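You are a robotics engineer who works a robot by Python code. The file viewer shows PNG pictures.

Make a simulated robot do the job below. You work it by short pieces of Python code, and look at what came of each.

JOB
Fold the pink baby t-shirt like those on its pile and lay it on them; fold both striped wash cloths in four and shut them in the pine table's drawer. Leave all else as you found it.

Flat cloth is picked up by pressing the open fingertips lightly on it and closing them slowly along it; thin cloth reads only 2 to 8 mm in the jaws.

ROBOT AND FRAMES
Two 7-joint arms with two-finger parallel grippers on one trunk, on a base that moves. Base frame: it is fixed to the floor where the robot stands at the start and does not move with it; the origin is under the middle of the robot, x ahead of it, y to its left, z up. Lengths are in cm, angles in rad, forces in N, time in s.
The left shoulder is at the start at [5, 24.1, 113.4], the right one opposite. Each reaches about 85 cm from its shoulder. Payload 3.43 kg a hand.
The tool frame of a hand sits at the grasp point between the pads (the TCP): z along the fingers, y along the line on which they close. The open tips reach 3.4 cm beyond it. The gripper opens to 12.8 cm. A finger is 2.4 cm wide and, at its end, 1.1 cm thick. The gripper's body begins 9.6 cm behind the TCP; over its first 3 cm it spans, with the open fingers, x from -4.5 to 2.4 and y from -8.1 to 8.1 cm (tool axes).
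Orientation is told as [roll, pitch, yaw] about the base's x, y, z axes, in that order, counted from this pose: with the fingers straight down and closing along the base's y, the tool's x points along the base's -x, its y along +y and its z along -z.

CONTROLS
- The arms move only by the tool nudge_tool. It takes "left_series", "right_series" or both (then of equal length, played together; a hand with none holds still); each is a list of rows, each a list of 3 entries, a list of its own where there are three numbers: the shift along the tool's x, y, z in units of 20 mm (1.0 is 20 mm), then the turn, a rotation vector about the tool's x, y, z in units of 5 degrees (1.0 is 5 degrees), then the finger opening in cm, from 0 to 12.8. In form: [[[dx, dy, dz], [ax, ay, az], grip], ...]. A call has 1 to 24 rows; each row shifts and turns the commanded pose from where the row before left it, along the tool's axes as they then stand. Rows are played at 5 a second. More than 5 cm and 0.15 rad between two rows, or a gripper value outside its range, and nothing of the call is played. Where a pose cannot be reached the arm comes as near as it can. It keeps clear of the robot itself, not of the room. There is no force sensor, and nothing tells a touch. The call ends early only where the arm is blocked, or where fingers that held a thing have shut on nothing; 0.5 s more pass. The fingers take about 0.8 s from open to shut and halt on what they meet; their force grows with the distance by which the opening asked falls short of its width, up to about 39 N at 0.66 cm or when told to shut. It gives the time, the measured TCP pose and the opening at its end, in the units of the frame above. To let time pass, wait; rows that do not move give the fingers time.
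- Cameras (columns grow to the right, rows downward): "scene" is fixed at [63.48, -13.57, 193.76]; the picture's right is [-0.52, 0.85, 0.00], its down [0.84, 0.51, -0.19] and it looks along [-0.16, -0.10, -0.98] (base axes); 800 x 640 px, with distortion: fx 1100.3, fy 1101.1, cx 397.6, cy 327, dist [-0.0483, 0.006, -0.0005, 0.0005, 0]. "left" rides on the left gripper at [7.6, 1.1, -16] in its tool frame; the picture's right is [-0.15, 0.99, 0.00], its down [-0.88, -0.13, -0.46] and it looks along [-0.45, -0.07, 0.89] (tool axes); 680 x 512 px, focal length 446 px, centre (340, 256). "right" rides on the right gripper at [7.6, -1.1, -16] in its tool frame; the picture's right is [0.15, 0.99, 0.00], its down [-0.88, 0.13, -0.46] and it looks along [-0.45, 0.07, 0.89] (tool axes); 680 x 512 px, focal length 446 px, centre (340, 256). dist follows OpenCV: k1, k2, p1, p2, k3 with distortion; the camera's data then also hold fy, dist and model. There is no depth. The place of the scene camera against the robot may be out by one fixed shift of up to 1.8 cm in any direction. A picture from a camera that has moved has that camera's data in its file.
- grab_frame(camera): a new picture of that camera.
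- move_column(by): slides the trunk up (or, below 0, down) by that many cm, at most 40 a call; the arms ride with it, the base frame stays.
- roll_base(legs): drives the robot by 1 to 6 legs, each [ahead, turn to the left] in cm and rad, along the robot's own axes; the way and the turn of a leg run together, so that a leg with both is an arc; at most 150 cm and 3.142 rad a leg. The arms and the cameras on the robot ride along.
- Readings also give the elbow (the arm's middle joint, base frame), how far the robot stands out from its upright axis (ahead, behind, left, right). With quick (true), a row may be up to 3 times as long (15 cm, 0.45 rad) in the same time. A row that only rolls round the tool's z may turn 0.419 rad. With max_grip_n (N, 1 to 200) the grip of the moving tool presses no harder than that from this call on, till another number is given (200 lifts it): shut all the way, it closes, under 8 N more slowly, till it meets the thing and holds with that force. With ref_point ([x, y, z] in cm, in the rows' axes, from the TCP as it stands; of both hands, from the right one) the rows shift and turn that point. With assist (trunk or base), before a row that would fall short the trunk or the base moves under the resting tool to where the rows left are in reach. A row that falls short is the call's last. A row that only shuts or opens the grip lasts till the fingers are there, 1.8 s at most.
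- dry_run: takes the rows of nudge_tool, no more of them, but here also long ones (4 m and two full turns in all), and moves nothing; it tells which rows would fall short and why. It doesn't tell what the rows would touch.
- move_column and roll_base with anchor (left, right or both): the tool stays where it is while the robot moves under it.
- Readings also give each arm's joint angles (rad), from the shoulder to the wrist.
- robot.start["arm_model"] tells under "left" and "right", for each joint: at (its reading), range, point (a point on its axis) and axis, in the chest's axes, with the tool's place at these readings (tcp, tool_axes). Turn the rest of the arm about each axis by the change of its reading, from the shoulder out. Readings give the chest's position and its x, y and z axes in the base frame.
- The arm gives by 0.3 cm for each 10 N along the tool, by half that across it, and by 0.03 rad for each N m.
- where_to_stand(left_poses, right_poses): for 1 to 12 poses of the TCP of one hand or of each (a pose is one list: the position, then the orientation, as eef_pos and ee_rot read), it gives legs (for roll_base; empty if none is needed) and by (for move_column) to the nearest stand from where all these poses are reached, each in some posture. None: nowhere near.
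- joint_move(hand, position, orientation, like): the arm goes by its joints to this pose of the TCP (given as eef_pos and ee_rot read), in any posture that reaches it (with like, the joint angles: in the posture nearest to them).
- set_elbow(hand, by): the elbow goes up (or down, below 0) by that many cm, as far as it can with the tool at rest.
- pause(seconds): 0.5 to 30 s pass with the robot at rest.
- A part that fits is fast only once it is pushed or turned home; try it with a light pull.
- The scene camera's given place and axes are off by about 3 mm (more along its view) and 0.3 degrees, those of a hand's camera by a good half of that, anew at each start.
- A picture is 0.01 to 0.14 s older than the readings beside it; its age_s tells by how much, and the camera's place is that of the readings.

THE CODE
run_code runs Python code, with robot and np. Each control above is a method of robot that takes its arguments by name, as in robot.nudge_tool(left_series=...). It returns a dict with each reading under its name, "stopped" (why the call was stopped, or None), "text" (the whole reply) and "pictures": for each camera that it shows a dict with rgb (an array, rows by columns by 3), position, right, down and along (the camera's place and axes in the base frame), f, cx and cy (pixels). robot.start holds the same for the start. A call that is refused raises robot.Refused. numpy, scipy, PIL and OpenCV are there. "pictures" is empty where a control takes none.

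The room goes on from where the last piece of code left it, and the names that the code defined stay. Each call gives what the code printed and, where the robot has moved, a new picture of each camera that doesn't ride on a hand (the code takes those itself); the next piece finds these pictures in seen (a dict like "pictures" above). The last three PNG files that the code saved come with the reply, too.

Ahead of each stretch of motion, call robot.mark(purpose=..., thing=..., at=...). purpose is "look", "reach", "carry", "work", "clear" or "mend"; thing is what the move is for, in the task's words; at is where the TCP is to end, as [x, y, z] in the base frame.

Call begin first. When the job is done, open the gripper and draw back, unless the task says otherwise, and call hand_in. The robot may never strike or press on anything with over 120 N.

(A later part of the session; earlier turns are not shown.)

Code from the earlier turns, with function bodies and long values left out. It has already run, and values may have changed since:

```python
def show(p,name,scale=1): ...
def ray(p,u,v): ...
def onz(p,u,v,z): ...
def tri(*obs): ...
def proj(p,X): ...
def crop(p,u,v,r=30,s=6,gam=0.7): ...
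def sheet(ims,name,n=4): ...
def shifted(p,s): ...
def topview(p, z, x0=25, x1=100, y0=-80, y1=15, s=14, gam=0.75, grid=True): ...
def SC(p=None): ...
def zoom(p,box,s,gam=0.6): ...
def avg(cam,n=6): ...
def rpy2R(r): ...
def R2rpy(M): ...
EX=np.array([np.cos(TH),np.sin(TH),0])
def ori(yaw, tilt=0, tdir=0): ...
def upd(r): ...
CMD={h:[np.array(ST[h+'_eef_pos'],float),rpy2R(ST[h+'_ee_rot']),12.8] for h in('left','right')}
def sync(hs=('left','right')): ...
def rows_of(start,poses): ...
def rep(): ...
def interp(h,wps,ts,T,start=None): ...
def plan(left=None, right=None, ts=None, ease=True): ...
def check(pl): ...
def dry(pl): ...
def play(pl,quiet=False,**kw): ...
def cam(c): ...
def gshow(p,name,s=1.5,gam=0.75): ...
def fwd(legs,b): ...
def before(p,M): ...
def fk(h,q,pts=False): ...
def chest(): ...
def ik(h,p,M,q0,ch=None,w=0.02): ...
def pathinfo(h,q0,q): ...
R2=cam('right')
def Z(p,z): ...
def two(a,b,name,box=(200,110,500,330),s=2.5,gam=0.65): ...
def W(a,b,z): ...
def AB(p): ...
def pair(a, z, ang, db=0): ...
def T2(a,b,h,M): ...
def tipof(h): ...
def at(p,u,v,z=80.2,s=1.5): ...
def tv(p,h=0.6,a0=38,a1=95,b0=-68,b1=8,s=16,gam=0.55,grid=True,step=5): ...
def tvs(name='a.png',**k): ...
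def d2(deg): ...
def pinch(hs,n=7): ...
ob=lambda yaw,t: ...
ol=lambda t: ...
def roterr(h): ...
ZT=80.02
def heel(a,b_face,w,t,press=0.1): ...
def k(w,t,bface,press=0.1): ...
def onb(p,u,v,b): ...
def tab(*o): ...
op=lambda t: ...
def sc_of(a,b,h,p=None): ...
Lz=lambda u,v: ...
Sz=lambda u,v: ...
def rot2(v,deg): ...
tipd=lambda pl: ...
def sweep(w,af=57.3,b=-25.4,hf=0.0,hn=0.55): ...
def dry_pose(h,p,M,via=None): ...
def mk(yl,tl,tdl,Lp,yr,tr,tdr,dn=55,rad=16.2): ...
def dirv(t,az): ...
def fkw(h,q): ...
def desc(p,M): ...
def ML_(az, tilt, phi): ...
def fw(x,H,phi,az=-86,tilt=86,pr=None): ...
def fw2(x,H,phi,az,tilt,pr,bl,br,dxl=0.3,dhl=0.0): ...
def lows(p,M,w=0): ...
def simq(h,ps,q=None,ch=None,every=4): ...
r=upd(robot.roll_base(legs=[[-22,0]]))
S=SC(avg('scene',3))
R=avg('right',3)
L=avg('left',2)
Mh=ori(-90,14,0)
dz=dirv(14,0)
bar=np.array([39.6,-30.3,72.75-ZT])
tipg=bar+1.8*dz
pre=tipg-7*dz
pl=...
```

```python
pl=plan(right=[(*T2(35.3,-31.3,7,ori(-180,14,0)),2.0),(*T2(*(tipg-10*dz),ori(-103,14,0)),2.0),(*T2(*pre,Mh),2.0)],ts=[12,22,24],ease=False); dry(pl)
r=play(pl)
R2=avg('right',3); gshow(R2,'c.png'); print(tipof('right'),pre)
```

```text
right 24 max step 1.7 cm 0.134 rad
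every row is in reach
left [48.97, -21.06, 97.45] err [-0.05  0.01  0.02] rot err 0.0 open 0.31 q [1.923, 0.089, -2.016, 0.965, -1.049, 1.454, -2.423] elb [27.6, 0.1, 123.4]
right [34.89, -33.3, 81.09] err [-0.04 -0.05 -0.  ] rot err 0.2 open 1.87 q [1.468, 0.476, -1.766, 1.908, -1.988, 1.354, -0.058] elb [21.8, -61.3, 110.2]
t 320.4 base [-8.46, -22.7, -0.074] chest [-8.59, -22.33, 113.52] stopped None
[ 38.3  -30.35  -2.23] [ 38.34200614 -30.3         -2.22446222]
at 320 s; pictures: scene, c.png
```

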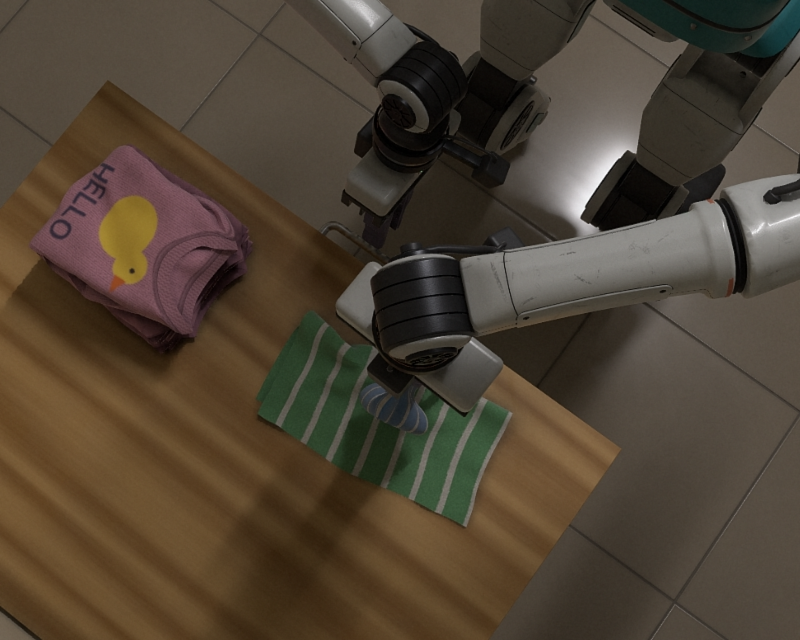

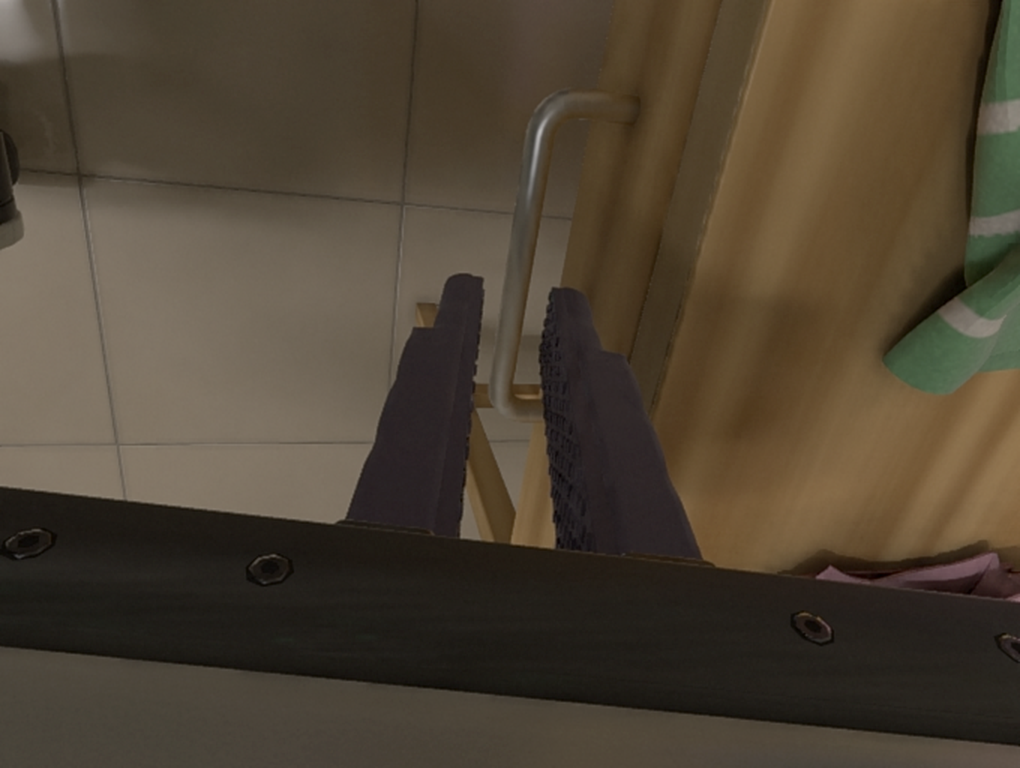

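```python
print([at(R2,*x,72.8).round(2) for x in [(538,140),(521,250),(503,370)]], 'post', tab((R2,634/1.5,108/1.5),(R,440/1.5,286/1.5)))
print('left elbow of bar', tab((R2,546/1.5,110/1.5),(L,336/1.5,12/1.5)))
print('edge',[at(R2,*x,ZT).round(2) for x in [(768,10),(655,410)]])
pl=plan(right=[(*T2(*tipg,Mh),2.0)],ts=[8]); check(pl)
r=play(pl); print(tipof('right'),tipg)
r=play(plan(right=[(None,None,0)],ts=[1],ease=False)); print(tipof('right'))
R3=avg('right',2); gshow(R3,'c.png')
```

```text
[array([ 39.88, -25.6 ,  72.8 ]), array([ 39.91, -29.55,  72.8 ]), array([ 39.96, -34.61,  72.8 ])] post ([43.1, -24.2, -7.3], [0.12, 0.12])
left elbow of bar ([40.0, -24.6, -7.4], [0.07, 0.07])
edge [array([ 42.81, -21.13,  80.02]), array([ 42.85, -32.24,  80.02])]
right 8 max step 1.0 cm 0.000 rad
left [48.97, -21.05, 97.45] err [-0.05  0.02  0.02] rot err 0.0 open 0.31 q [1.923, 0.089, -2.016, 0.965, -1.049, 1.454, -2.423] elb [27.6, 0.1, 123.4]
right [36.51, -33.39, 74.24] err [-0.11 -0.   -0.06] rot err 0.1 open 1.87 q [1.346, 0.431, -1.829, 1.752, -2.1, 1.236, -0.096] elb [21.8, -60.0, 106.6]
t 322.4 base [-8.46, -22.7, -0.074] chest [-8.59, -22.33, 113.52] stopped None
[ 39.92 -30.31  -9.08] [ 40.03545941 -30.3         -9.01653231]
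left [49.0, -21.05, 97.43] err [-0.02  0.02  0.  ] rot err 0.0 open 0.31 q [1.923, 0.089, -2.016, 0.965, -1.049, 1.454, -2.423] elb [27.6, 0.1, 123.4]
right [36.8, -33.41, 74.42] err [ 0.18 -0.02  0.12] rot err 0.3 open 0.97 q [1.349, 0.431, -1.827, 1.749, -2.1, 1.236, -0.103] elb [21.8, -60.0, 106.7]
t 323.1 base [-8.45, -22.7, -0.074] chest [-8.55, -22.33, 113.52] stopped None
[ 40.22 -30.31  -8.9 ]
at 323 s; pictures: scene, c.png
```

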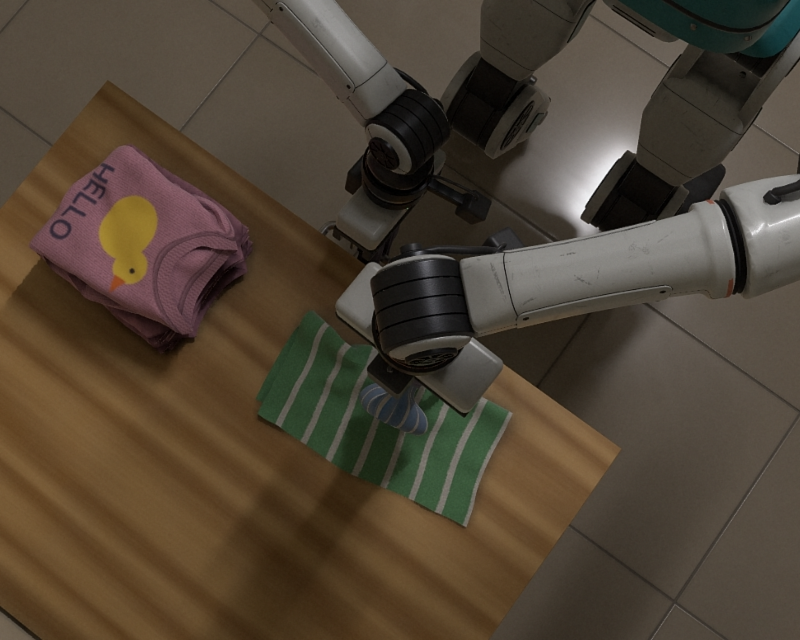

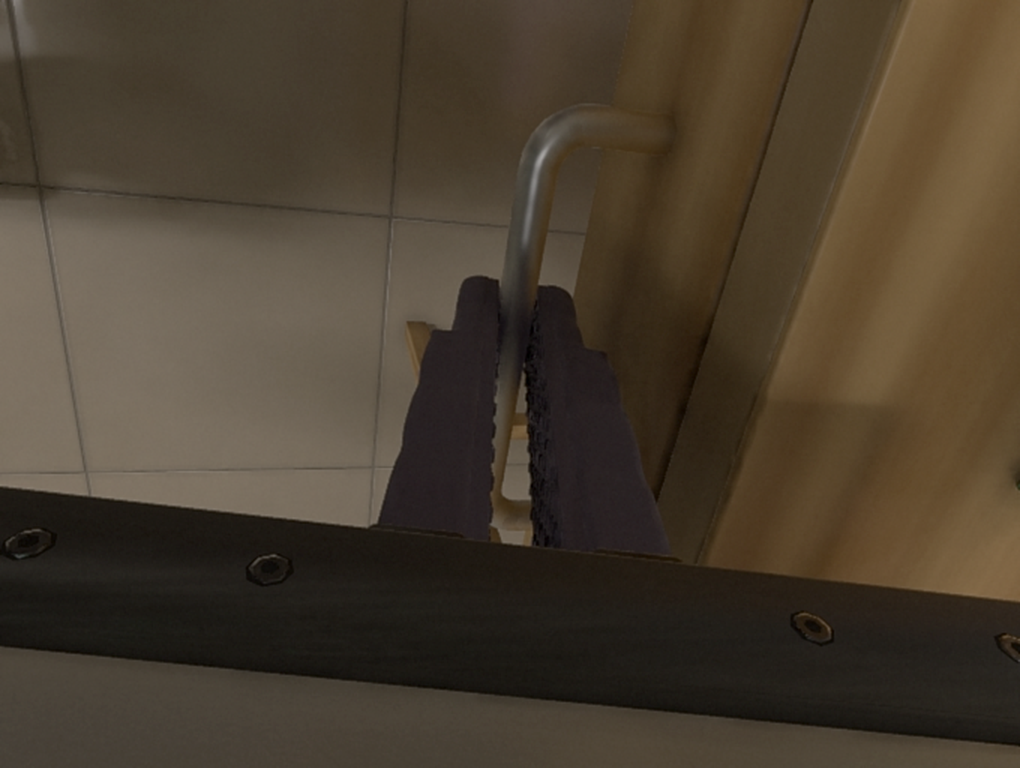

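```python
robot.mark(purpose='work',thing="pine table's drawer",at=T2(*(tipg-[19.5,0,0]),Mh)[0].round(1).tolist())
pl=plan(right=[(*T2(*(tipg-[14,0,0]),Mh),0)],ts=[16]); check(pl)
r=play(pl); print(tipof('right'))
S=SC(avg('scene',3)); R=avg('right',3); L=avg('left',2); gshow(S,'a.png'); gshow(L,'b.png'); gshow(R,'c.png')
```

```text
right 16 max step 1.0 cm 0.000 rad
left [49.01, -21.06, 97.41] err [-0.01  0.01 -0.02] rot err 0.0 open 0.31 q [1.925, 0.089, -2.016, 0.963, -1.049, 1.456, -2.423] elb [27.6, 0.1, 123.4]
right [23.07, -32.28, 74.42] err [ 0.4  -0.03  0.12] rot err 0.9 open 0.97 q [1.278, 0.457, -1.918, 2.192, -2.325, 1.431, 0.311] elb [20.8, -60.8, 104.5]
t 326.7 base [-8.46, -22.7, -0.074] chest [-8.54, -22.33, 113.46] stopped None
[ 26.48 -30.29  -8.89]
at 327 s; pictures: scene, a.png, b.png, c.png
```

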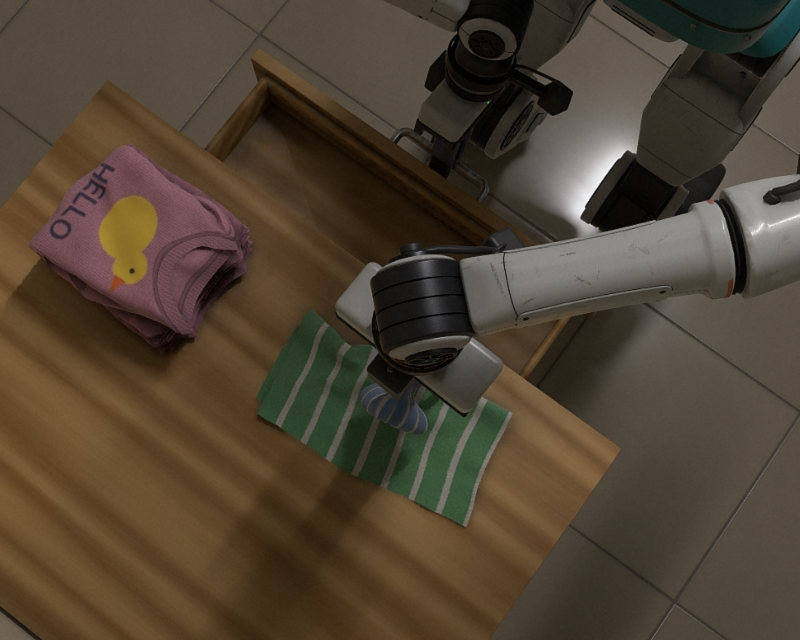

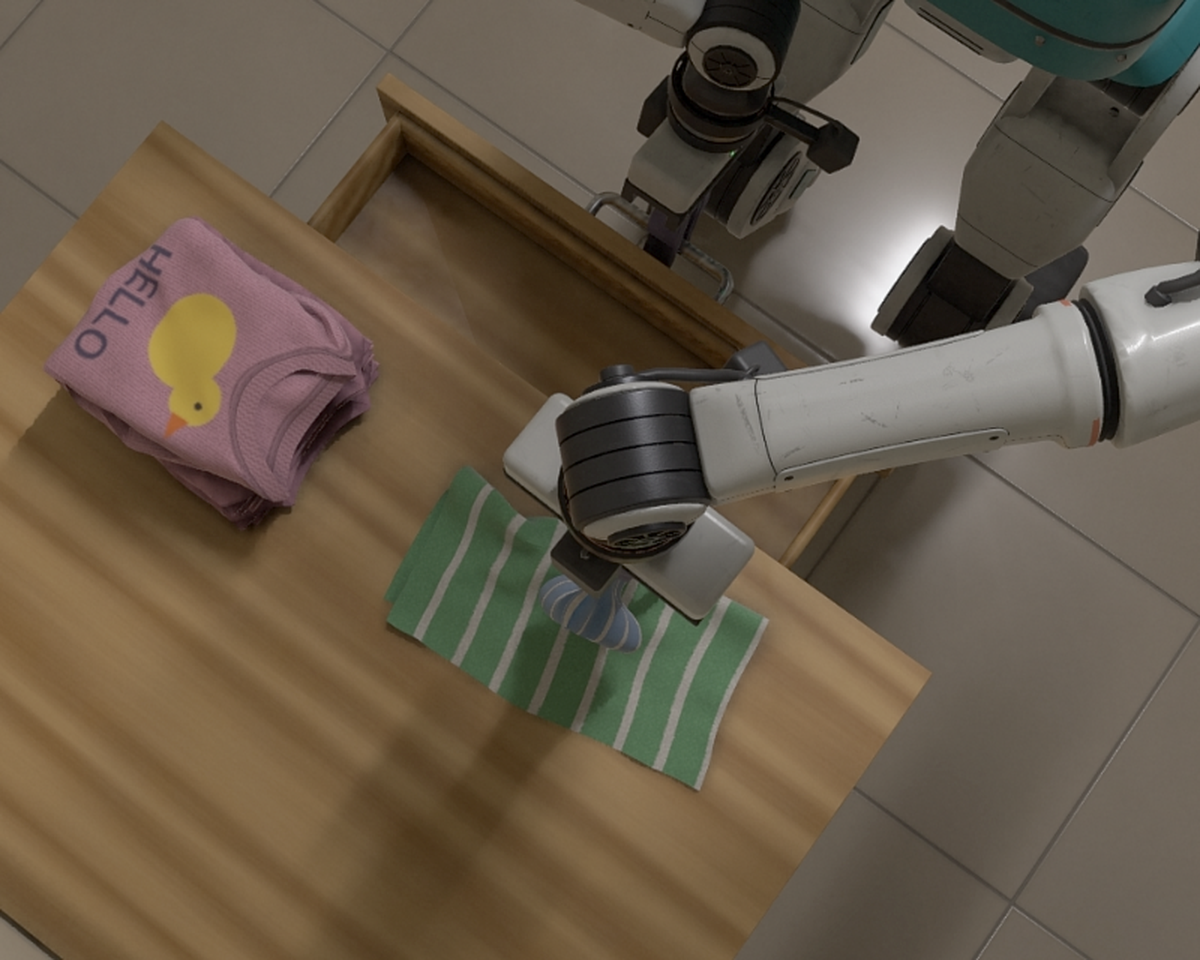

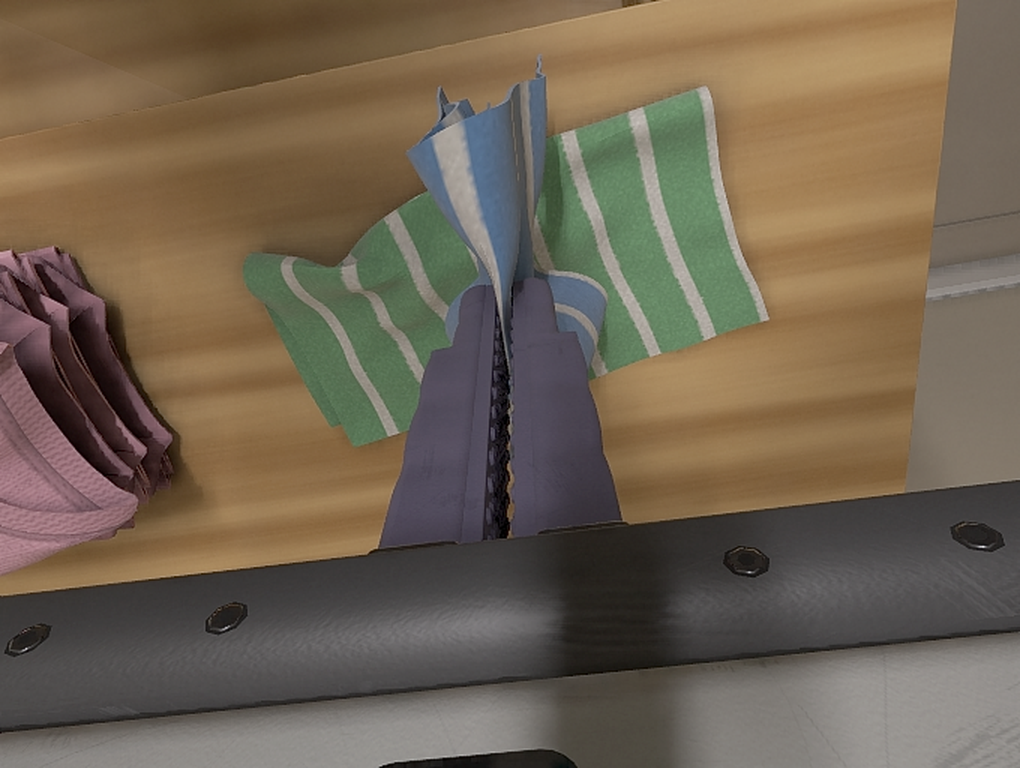

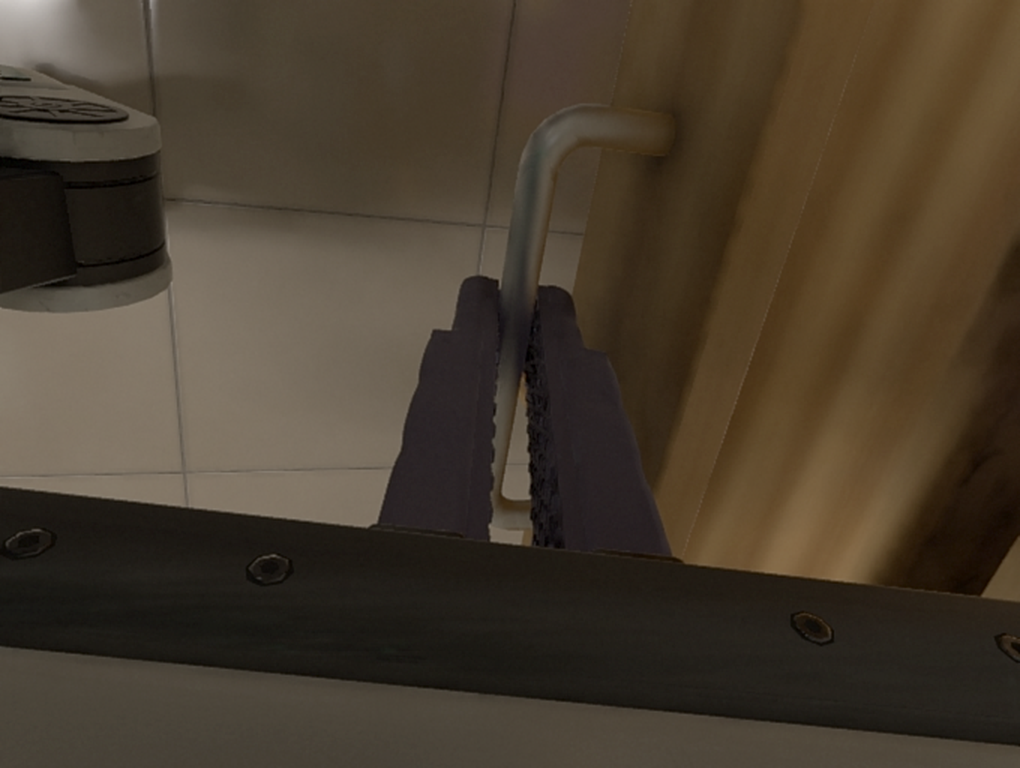

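```python
zoom(S,(190,30,370,190),6,0.5).save('a.png')
pl=plan(right=[(*T2(*(tipg-[21.3,0,0]),ori(-90,12,0)),0)],ts=[10]); dry(pl); simq('right',pl['right'],every=5)
```

```text
right 10 max step 0.9 cm 0.004 rad
every row is in reach
    right 4 [ 1.24  0.44 -1.94  2.27 -2.35  1.49  0.4 ] 0.0
    right 9 [ 1.2   0.4  -1.96  2.34 -2.38  1.55  0.49] 0.0
at 327 s; pictures: scene, a.png
```

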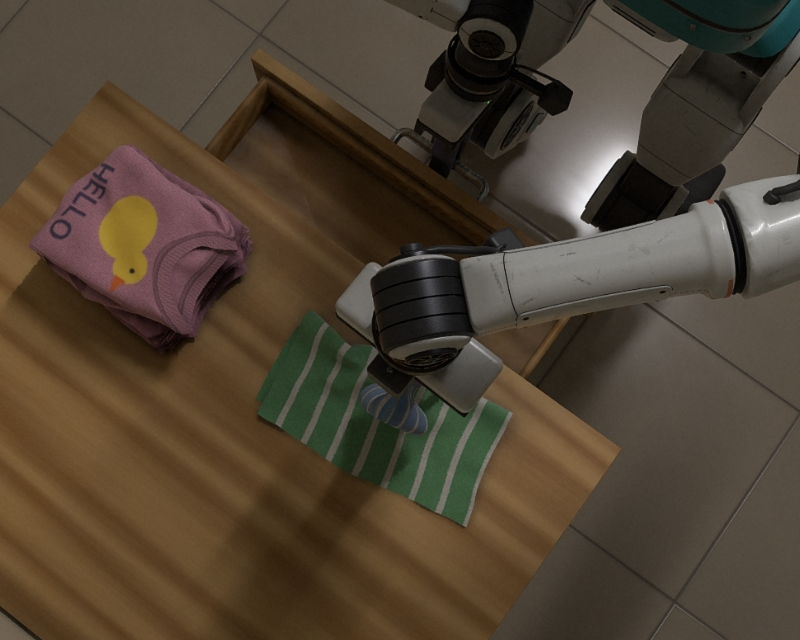

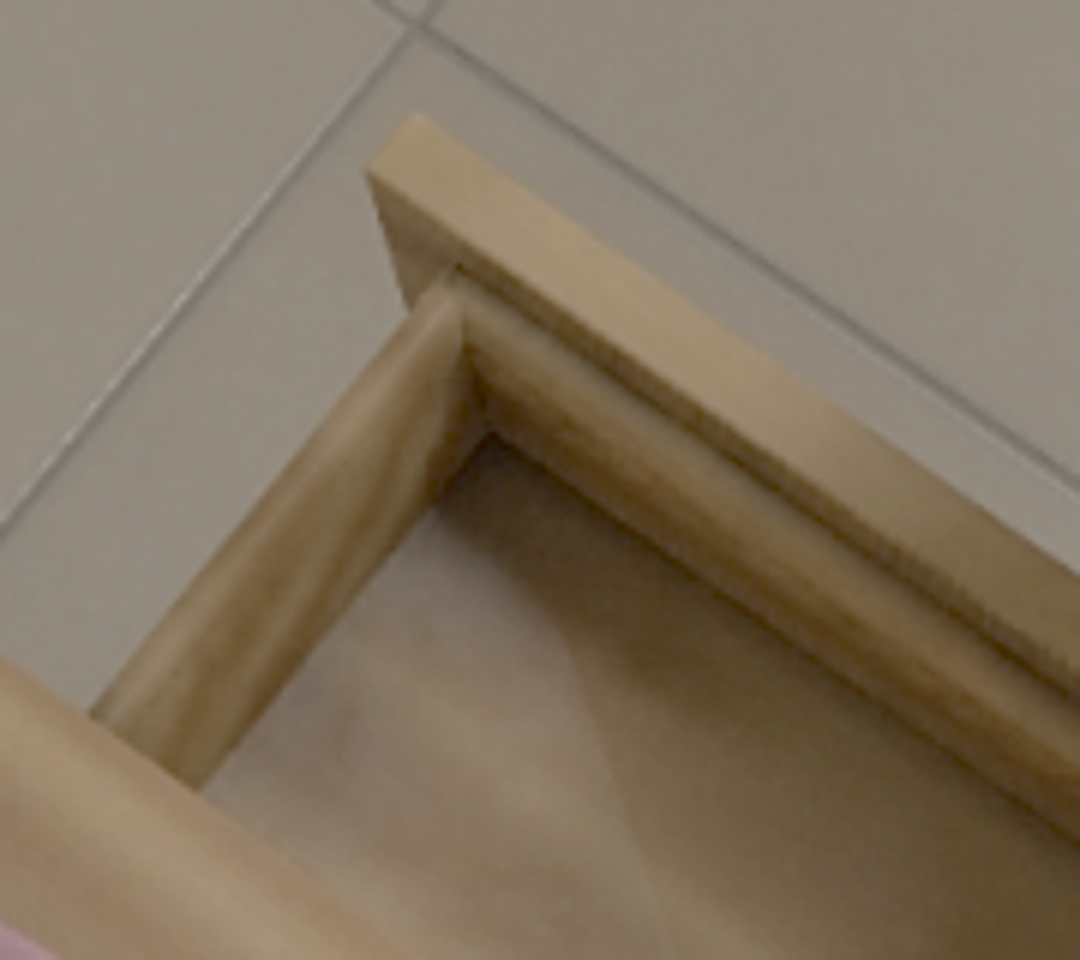

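```python
S14=S
robot.mark(purpose='work',thing="pine table's drawer",at=pl['right'][-1][0].round(1).tolist())
r=play(pl); print(tipof('right'))
S=SC(avg('scene',4)); gshow(S,'b.png'); zoom(S,(220,0,400,160),6,0.5).save('a.png')
```

```text
left [49.01, -21.05, 97.42] err [-0.01  0.02 -0.01] rot err 0.0 open 0.31 q [1.925, 0.089, -2.016, 0.963, -1.047, 1.456, -2.423] elb [27.6, 0.1, 123.4]
right [15.95, -31.69, 74.44] err [ 0.44 -0.03  0.11] rot err 1.1 open 0.97 q [1.211, 0.4, -1.972, 2.342, -2.391, 1.553, 0.496] elb [20.8, -59.1, 102.4]
t 329.1 base [-8.46, -22.7, -0.074] chest [-8.54, -22.32, 113.43] stopped None
[ 19.24 -30.29  -8.89]
at 329 s; pictures: scene, b.png, a.png
```

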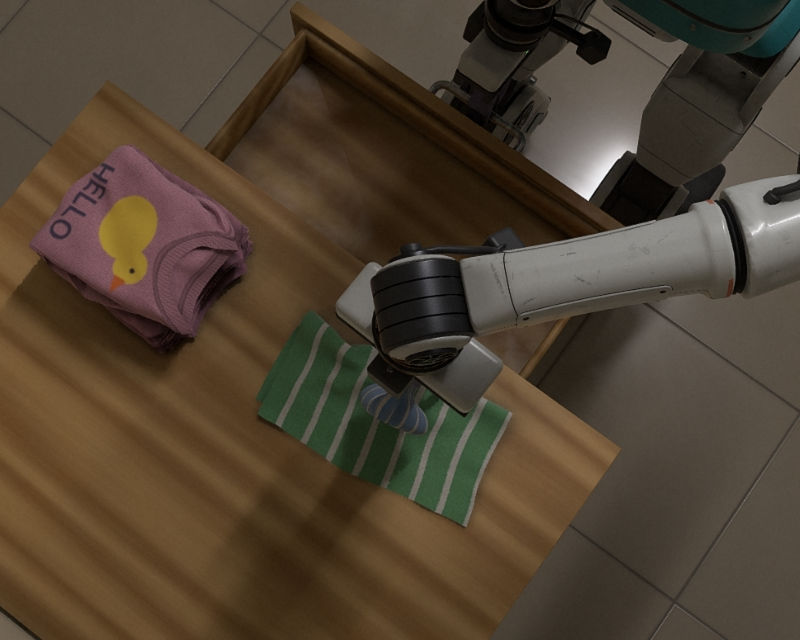

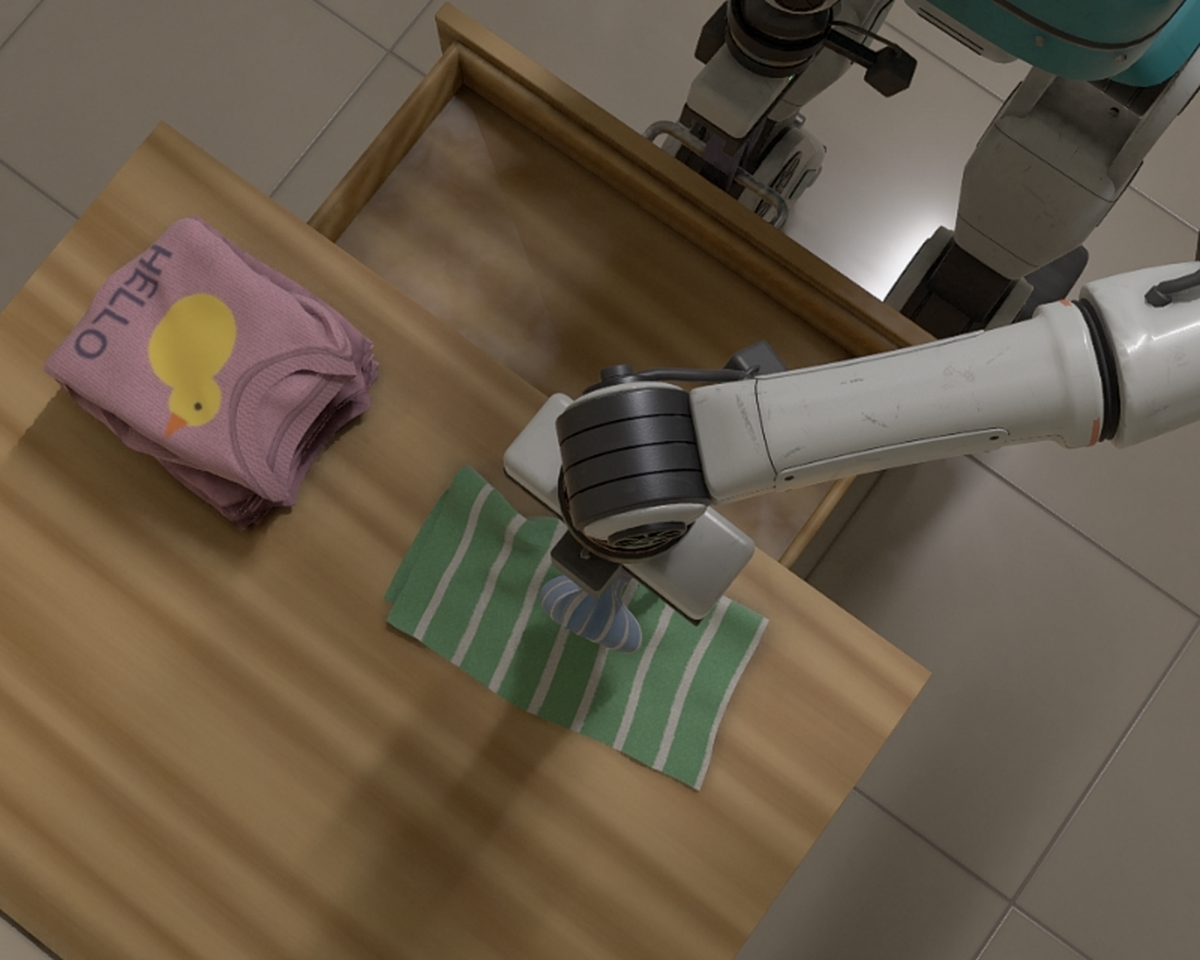

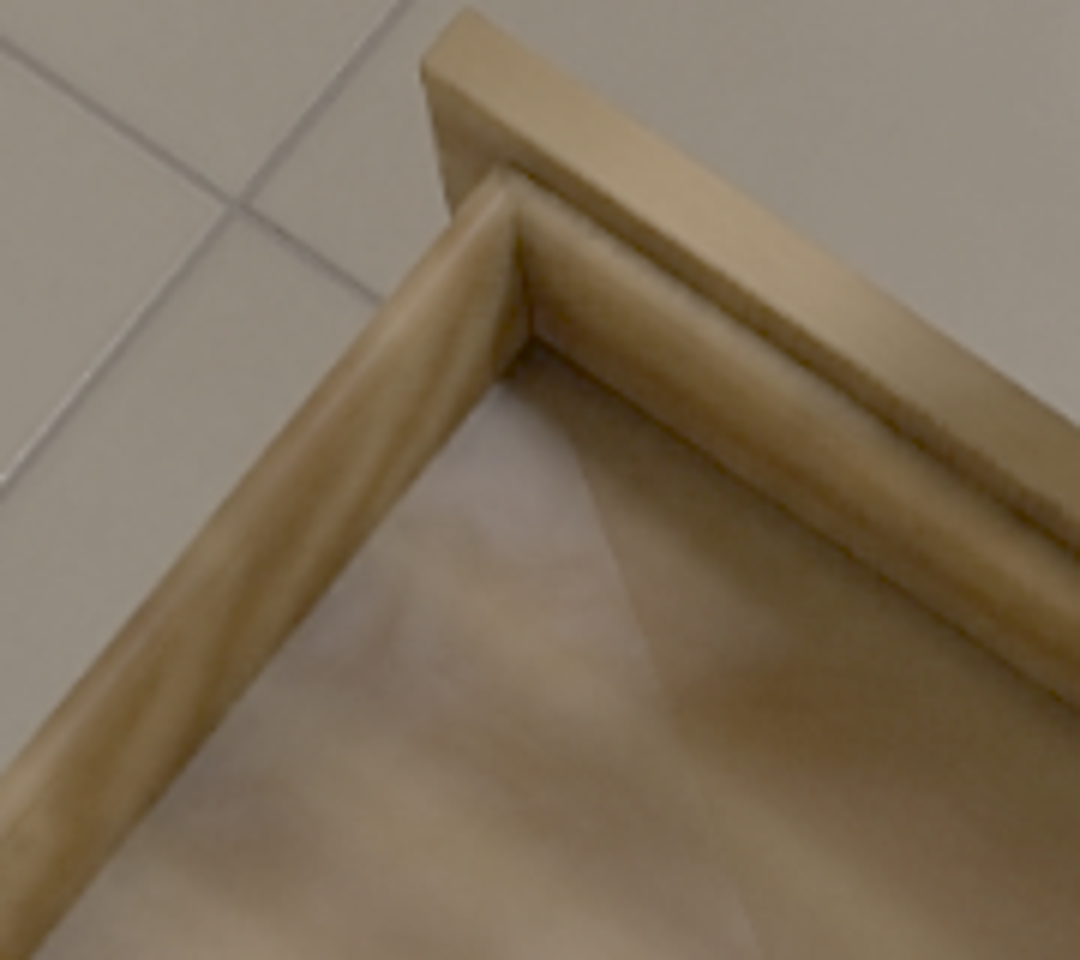

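```python
def z21(x,y): return 220+x/6,y/6
def z14(x,y): return 190+x/6,30+y/6
for z in (76.5,77,77.5,78): print('front top corner',z,AB(onz(S,*z21(470,6),z)).round(2),AB(onz(S,*z21(420,66),z)).round(2))
for z in (75,75.5,76,76.5): print('inner top',z,AB(onz(S,*z21(518,200),z)).round(2), 'outer',AB(onz(S,*z21(503,162),z)).round(2))
for z in (66,67,68,69,70): print('floor corner',z,AB(onz(S,*z21(535,336),z)).round(2),AB(onz(S14,*z14(492,432),z)).round(2))
print('left wall',[at(S,*x,76).round(1) for x in [(778,560),(790,566),(836,481),(850,481)]])
```

```text
front top corner 76.5 [ 21.66 -54.01  76.5 ] [ 23.2  -54.03  76.5 ]
front top corner 77 [ 21.84 -53.82  77.  ] [ 23.38 -53.84  77.  ]
front top corner 77.5 [ 22.02 -53.63  77.5 ] [ 23.55 -53.64  77.5 ]
front top corner 78 [ 22.2  -53.43  78.  ] [ 23.73 -53.45  78.  ]
inner top 75 [ 23.78 -51.4   75.  ] outer [ 23.33 -52.11  75.  ]
inner top 75.5 [ 23.95 -51.22  75.5 ] outer [ 23.5  -51.93  75.5 ]
inner top 76 [ 24.12 -51.04  76.  ] outer [ 23.67 -51.74  76.  ]
inner top 76.5 [ 24.29 -50.86  76.5 ] outer [ 23.84 -51.56  76.5 ]
floor corner 66 [ 22.93 -52.53  66.  ] [ 30.39 -52.55  66.  ]
floor corner 67 [ 23.25 -52.19  67.  ] [ 30.65 -52.21  67.  ]
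floor corner 68 [ 23.57 -51.85  68.  ] [ 30.91 -51.86  68.  ]
floor corner 69 [ 23.89 -51.5   69.  ] [ 31.17 -51.52  69.  ]
floor corner 70 [ 24.21 -51.16  70.  ] [ 31.44 -51.18  70.  ]
left wall [array([41.8, -9.2, 76. ]), array([41.6, -8.2, 76. ]), array([34.6, -9.1, 76. ]), array([34. , -8.3, 76. ])]
at 329 s; pictures: none, as the robot has not moved
```

```python
HF=69.6-ZT
p,M,_=CMD['right']; tr=tipof('right'); dz=dirv(12,0); Mr=ori(-90,12,0)
def Ml(t): return ori(-361,t,-90)
lw=[(None,None,0),(*T2(47,-18,14,ori(-362,2,-90)),0),(*T2(36,-29,12,Ml(14)),0),(*T2(33.4,-43,5.5,Ml(27)),0)]
rw=[(p+0.25*EX,M,2.2),(*T2(*(tr-5.5*dz),Mr),2.2),(*T2(16.5,-44,1,Mr),2.2),(*T2(16,-47,1,Mr),2.2)]
pl=plan(left=lw,right=rw,ts=[2,7,15,24],ease=False); 
pl['right'][0][2]=2.2
dry(pl); simq('left',pl['left'],every=6)
wp=[(-43.5,8.6,29),(-41,7.4,31),(-37.5,5.8,34),(-34.5,3.4,37),(-32.5,1.5,40)]
q=simq('left',pl['left'],every=100)
simq('left',[(*T2(33.4,b,HF+H,Ml(t)),0) for b,H,t in wp],q=q,every=1)
```

```text
left 24 max step 2.3 cm 0.026 rad
right 24 max step 2.5 cm 0.000 rad
right hand would fall short: row 9, 10, 11, 12, 13, 14, 15, 16, 17, 18, 20, 22 (row 9: joint 4 at its end (1 is at the shoulder); short by 0.8 cm and 0.0 rad; the last pose is in reach with the trunk moved by -30.0 cm; with assist the robot looks for a place from which the rows are in reach)
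    left 5 [ 1.96  0.15 -2.01  1.14 -1.04  1.4  -2.33] 0.0
    left 11 [ 2.02  0.23 -1.96  1.53 -1.04  1.18 -2.03] 0.0
    left 17 [ 1.97  0.11 -1.94  1.63 -1.09  0.94 -1.82] 0.0
    left 23 [ 1.82 -0.09 -1.97  1.48 -1.18  0.72 -1.76] 0.0
    left 23 [ 1.82 -0.09 -1.97  1.48 -1.18  0.72 -1.76] 0.0
    left 0 [ 1.68 -0.12 -2.08  1.43 -1.28  0.57 -1.76] 0.0
    left 1 [ 1.67 -0.04 -2.12  1.51 -1.32  0.49 -1.76] 0.0
    left 2 [ 1.64  0.08 -2.17  1.61 -1.38  0.39 -1.78] 0.0
    left 3 [ 1.57  0.19 -2.2   1.64 -1.41  0.31 -1.87] 0.0
    left 4 [ 1.48  0.29 -2.18  1.64 -1.4   0.27 -2.02] 0.0
at 329 s; pictures: scene
```

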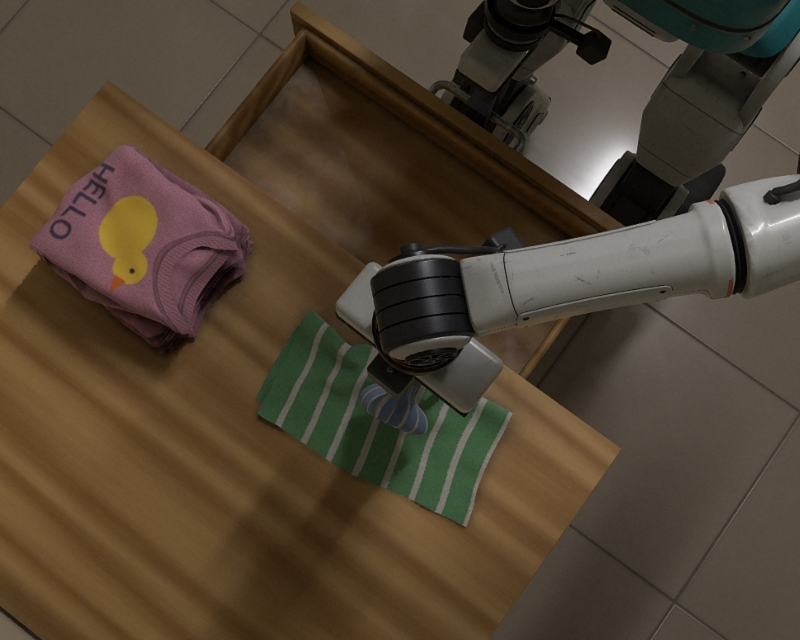

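```python
rw=[(p+0.25*EX,M,2.2),(*T2(*(tr-5.5*dz),Mr),2.2),(*T2(19.5,-43,-0.3,ori(-90,3,180)),2.2),(*T2(19.5,-57,0,ori(-90,0,0)),2.2),(None,None,None)]
lw=[(None,None,0),(*T2(49,-17.5,14,ori(-362,1,-90)),0),(*T2(42,-21,13.5,Ml(7)),0),(*T2(35,-31,11.5,Ml(16)),0),(*T2(33.4,-43,5.5,Ml(27)),0)]
pl=plan(left=lw,right=rw,ts=[2,6,11,17,24],ease=False); pl['right'][0][2]=2.2
dry(pl); simq('right',pl['right'],every=3)
```

```text
left 24 max step 2.2 cm 0.027 rad
right 24 max step 3.4 cm 0.052 rad
every row is in reach
    right 2 [ 1.22  0.4  -1.95  2.36 -2.36  1.56  0.5 ] 0.0
    right 5 [ 1.29  0.39 -1.85  2.46 -2.21  1.65  0.54] 0.0
    right 8 [ 1.54  0.7  -1.9   2.49 -1.91  1.4   0.26] 0.22
    right 11 [ 1.76  1.1  -2.09  2.49 -1.75  1.3  -0.18] 0.0
    right 14 [ 1.85  1.51 -2.15  2.48 -1.79  1.38 -0.59] 0.0
    right 17 [ 1.86  1.63 -2.14  2.46 -1.8   1.41 -0.71] 0.0
    right 20 [ 1.86  1.63 -2.14  2.46 -1.8   1.41 -0.71] 0.0
    right 23 [ 1.86  1.63 -2.14  2.46 -1.8   1.41 -0.71] 0.0
at 329 s; pictures: scene
```

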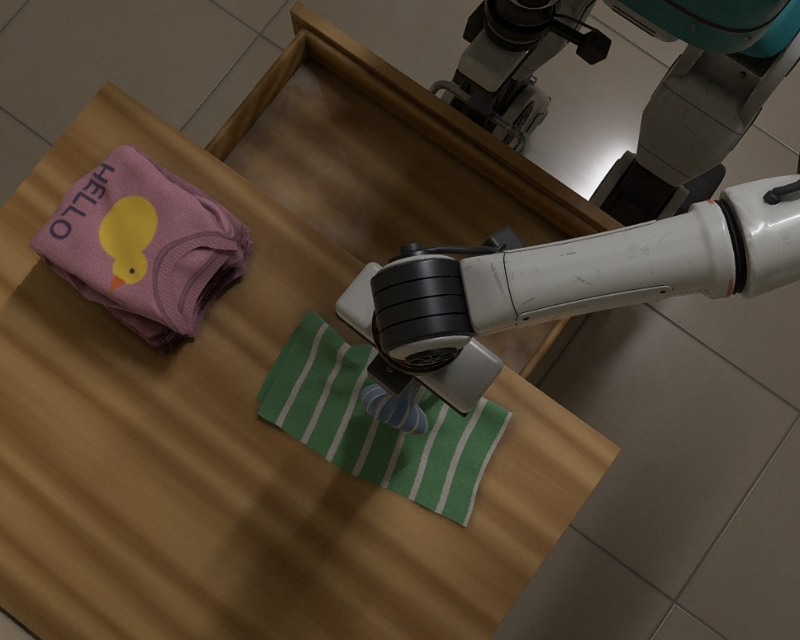

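```python
rw=[(p+0.25*EX,M,2.2),(*T2(*(tr-5.5*dz),Mr),2.2),(*T2(20.5,-41,0,ori(-90,3,180)),2.2),(*T2(22,-54,0.5,ori(-90,2,180)),2.2),(None,None,None)]
pl=plan(left=lw,right=rw,ts=[2,6,11,17,24],ease=False); pl['right'][0][2]=2.2
dry(pl); simq('right',pl['right'],every=6)
robot.mark(purpose='carry',thing='blue striped wash cloth',at=T2(33.4,-32.5,HF+1.5,Ml(40))[0].round(1).tolist())
r=play(pl)
S=SC(avg('scene',3)); R=avg('right',3); L=avg('left',3); gshow(S,'a.png',gam=0.6); gshow(L,'b.png',gam=0.6); gshow(R,'c.png',gam=0.6)
```

```text
left 24 max step 2.2 cm 0.027 rad
right 24 max step 3.0 cm 0.052 rad
every row is in reach
    right 5 [ 1.29  0.39 -1.85  2.46 -2.21  1.65  0.54] 0.0
    right 11 [ 1.42  1.04 -1.69  2.44 -1.76  1.48 -0.15] 0.0
    right 17 [ 1.45  1.43 -1.69  2.39 -1.73  1.44 -0.6 ] 0.0
    right 23 [ 1.45  1.43 -1.69  2.39 -1.73  1.44 -0.6 ] 0.0
left [29.86, -43.99, 88.56] err [-0.06  0.04  0.01] rot err 0.3 open 0.31 q [1.826, -0.084, -1.979, 1.489, -1.176, 0.709, -1.759] elb [27.7, -5.3, 120.4]
right [17.61, -55.64, 83.95] err [-0.05 -0.02  0.03] rot err 0.2 open 2.18 q [1.442, 1.431, -1.682, 2.388, -1.73, 1.443, -0.597] elb [-1.5, -77.6, 112.4]
t 334.6 base [-8.46, -22.7, -0.074] chest [-8.58, -22.33, 113.42] stopped None
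at 335 s; pictures: scene, a.png, b.png, c.png
```

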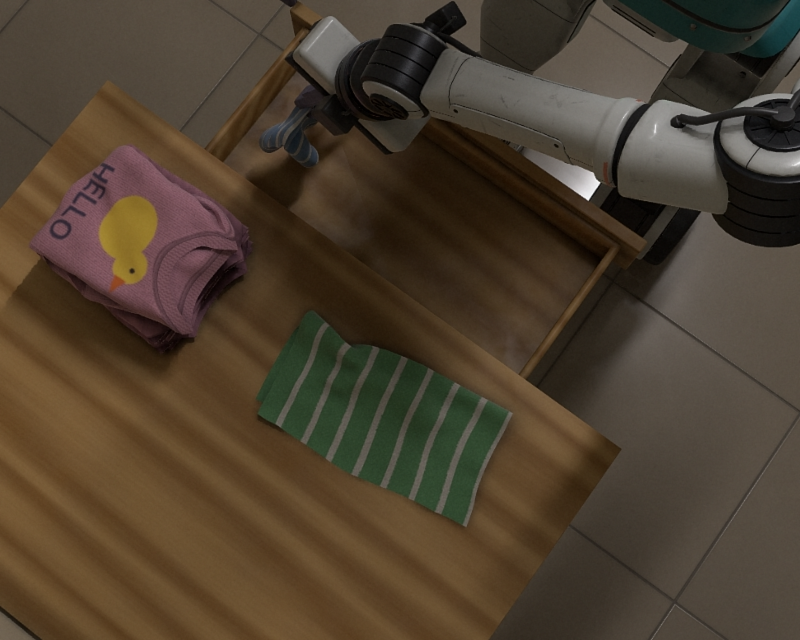

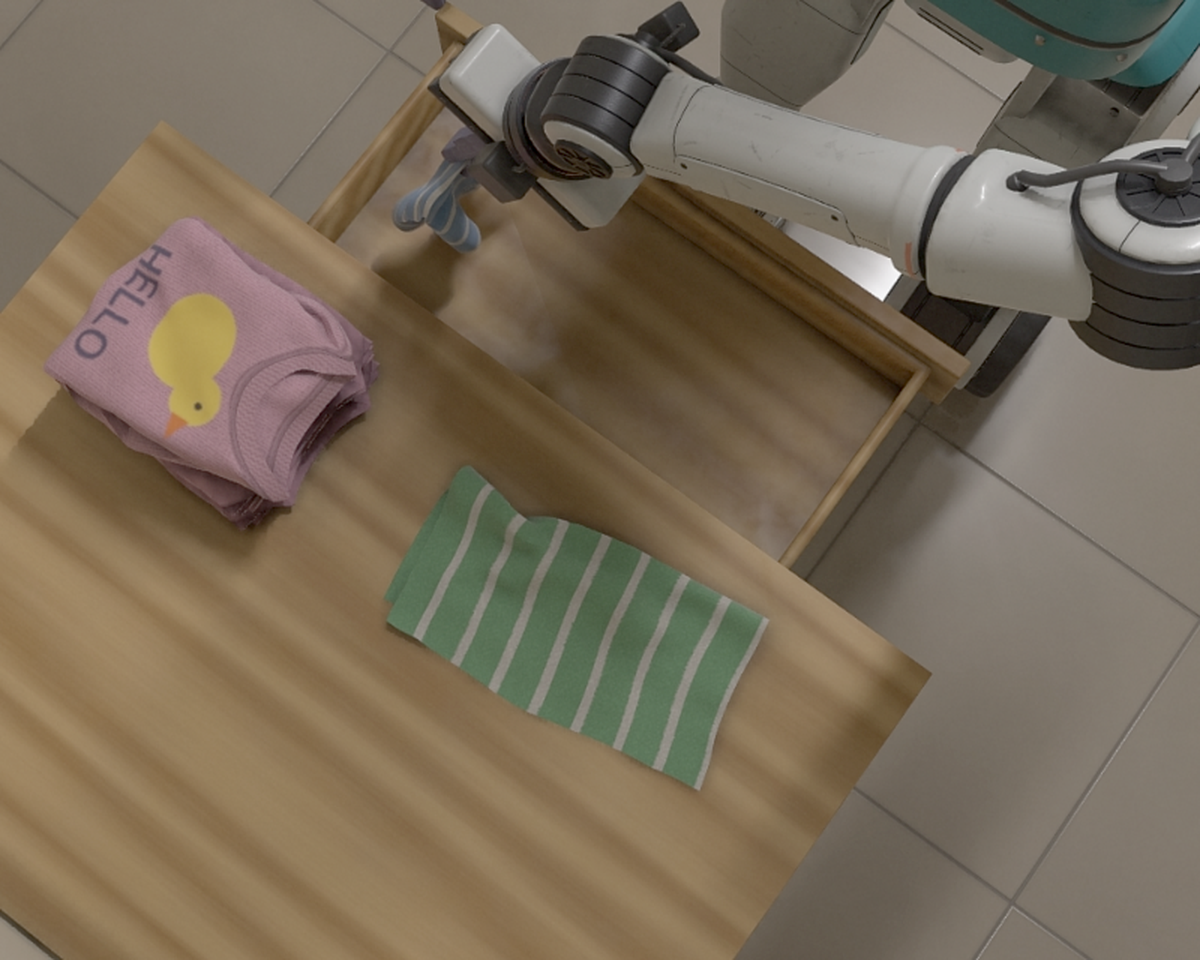

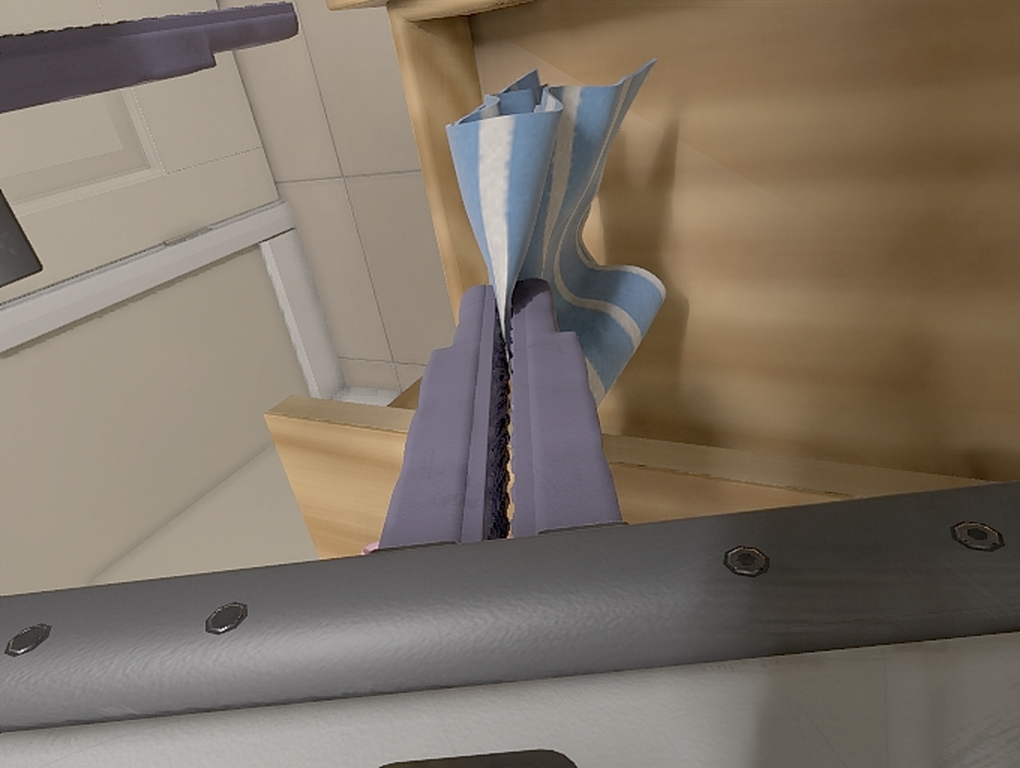

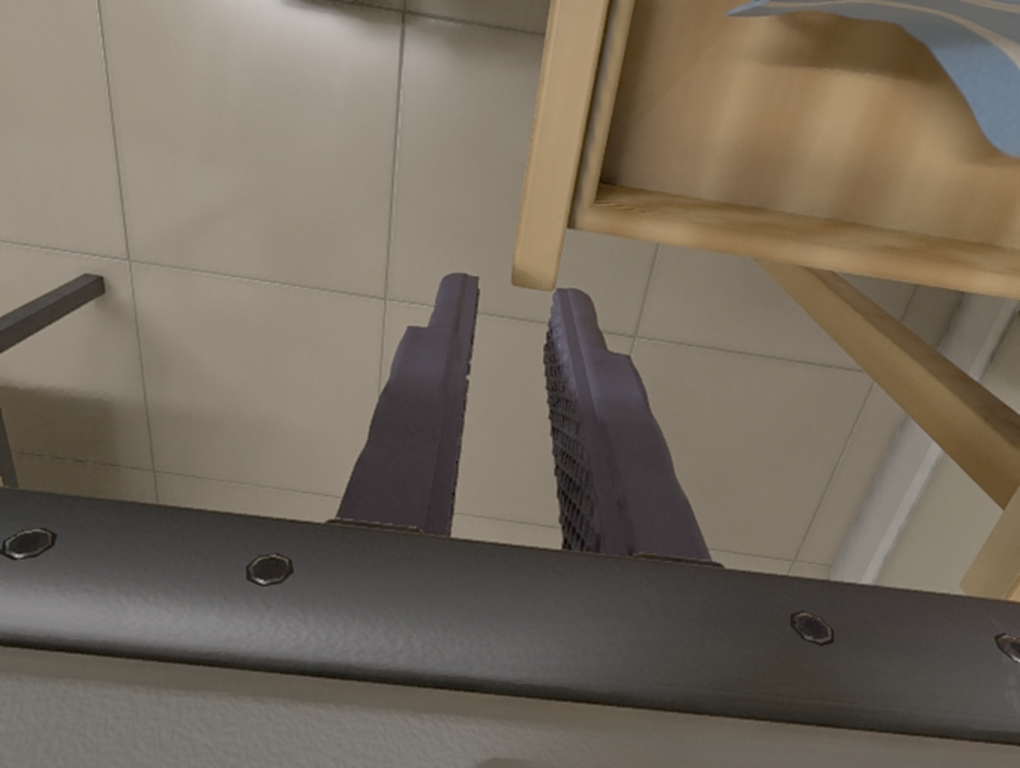

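```python
print('floor corner',tab((L,470/1.5,15/1.5),(R,600/1.5,183/1.5)),tab((L,470/1.5,15/1.5),(R,600/1.5,183/1.5),(S,*z21(535,336))))
print('wall top corner',tab((L,407/1.5,21/1.5),(R,594/1.5,206/1.5)))
print('leg', AB(onz(R,100/1.5,285/1.5,0)).round(0))
print('trail corner',tab((L,537/1.5,70/1.5),(R,727/1.5,14/1.5)))
zoom(S,(245,80,345,180),8,0.55).save('a.png'); zoom(L,(280,20,460,290),4,0.6).save('b.png')
```

```text
floor corner ([24.7, -51.0, -8.8], [0.33, 0.33]) ([24.7, -50.8, -8.6], [0.29, 0.38, 0.14])
wall top corner ([24.4, -51.1, -4.0], [0.03, 0.03])
leg [-42. -91.   0.]
trail corner ([26.9, -44.8, -2.5], [0.01, 0.01])
at 335 s; pictures: a.png, b.png
```

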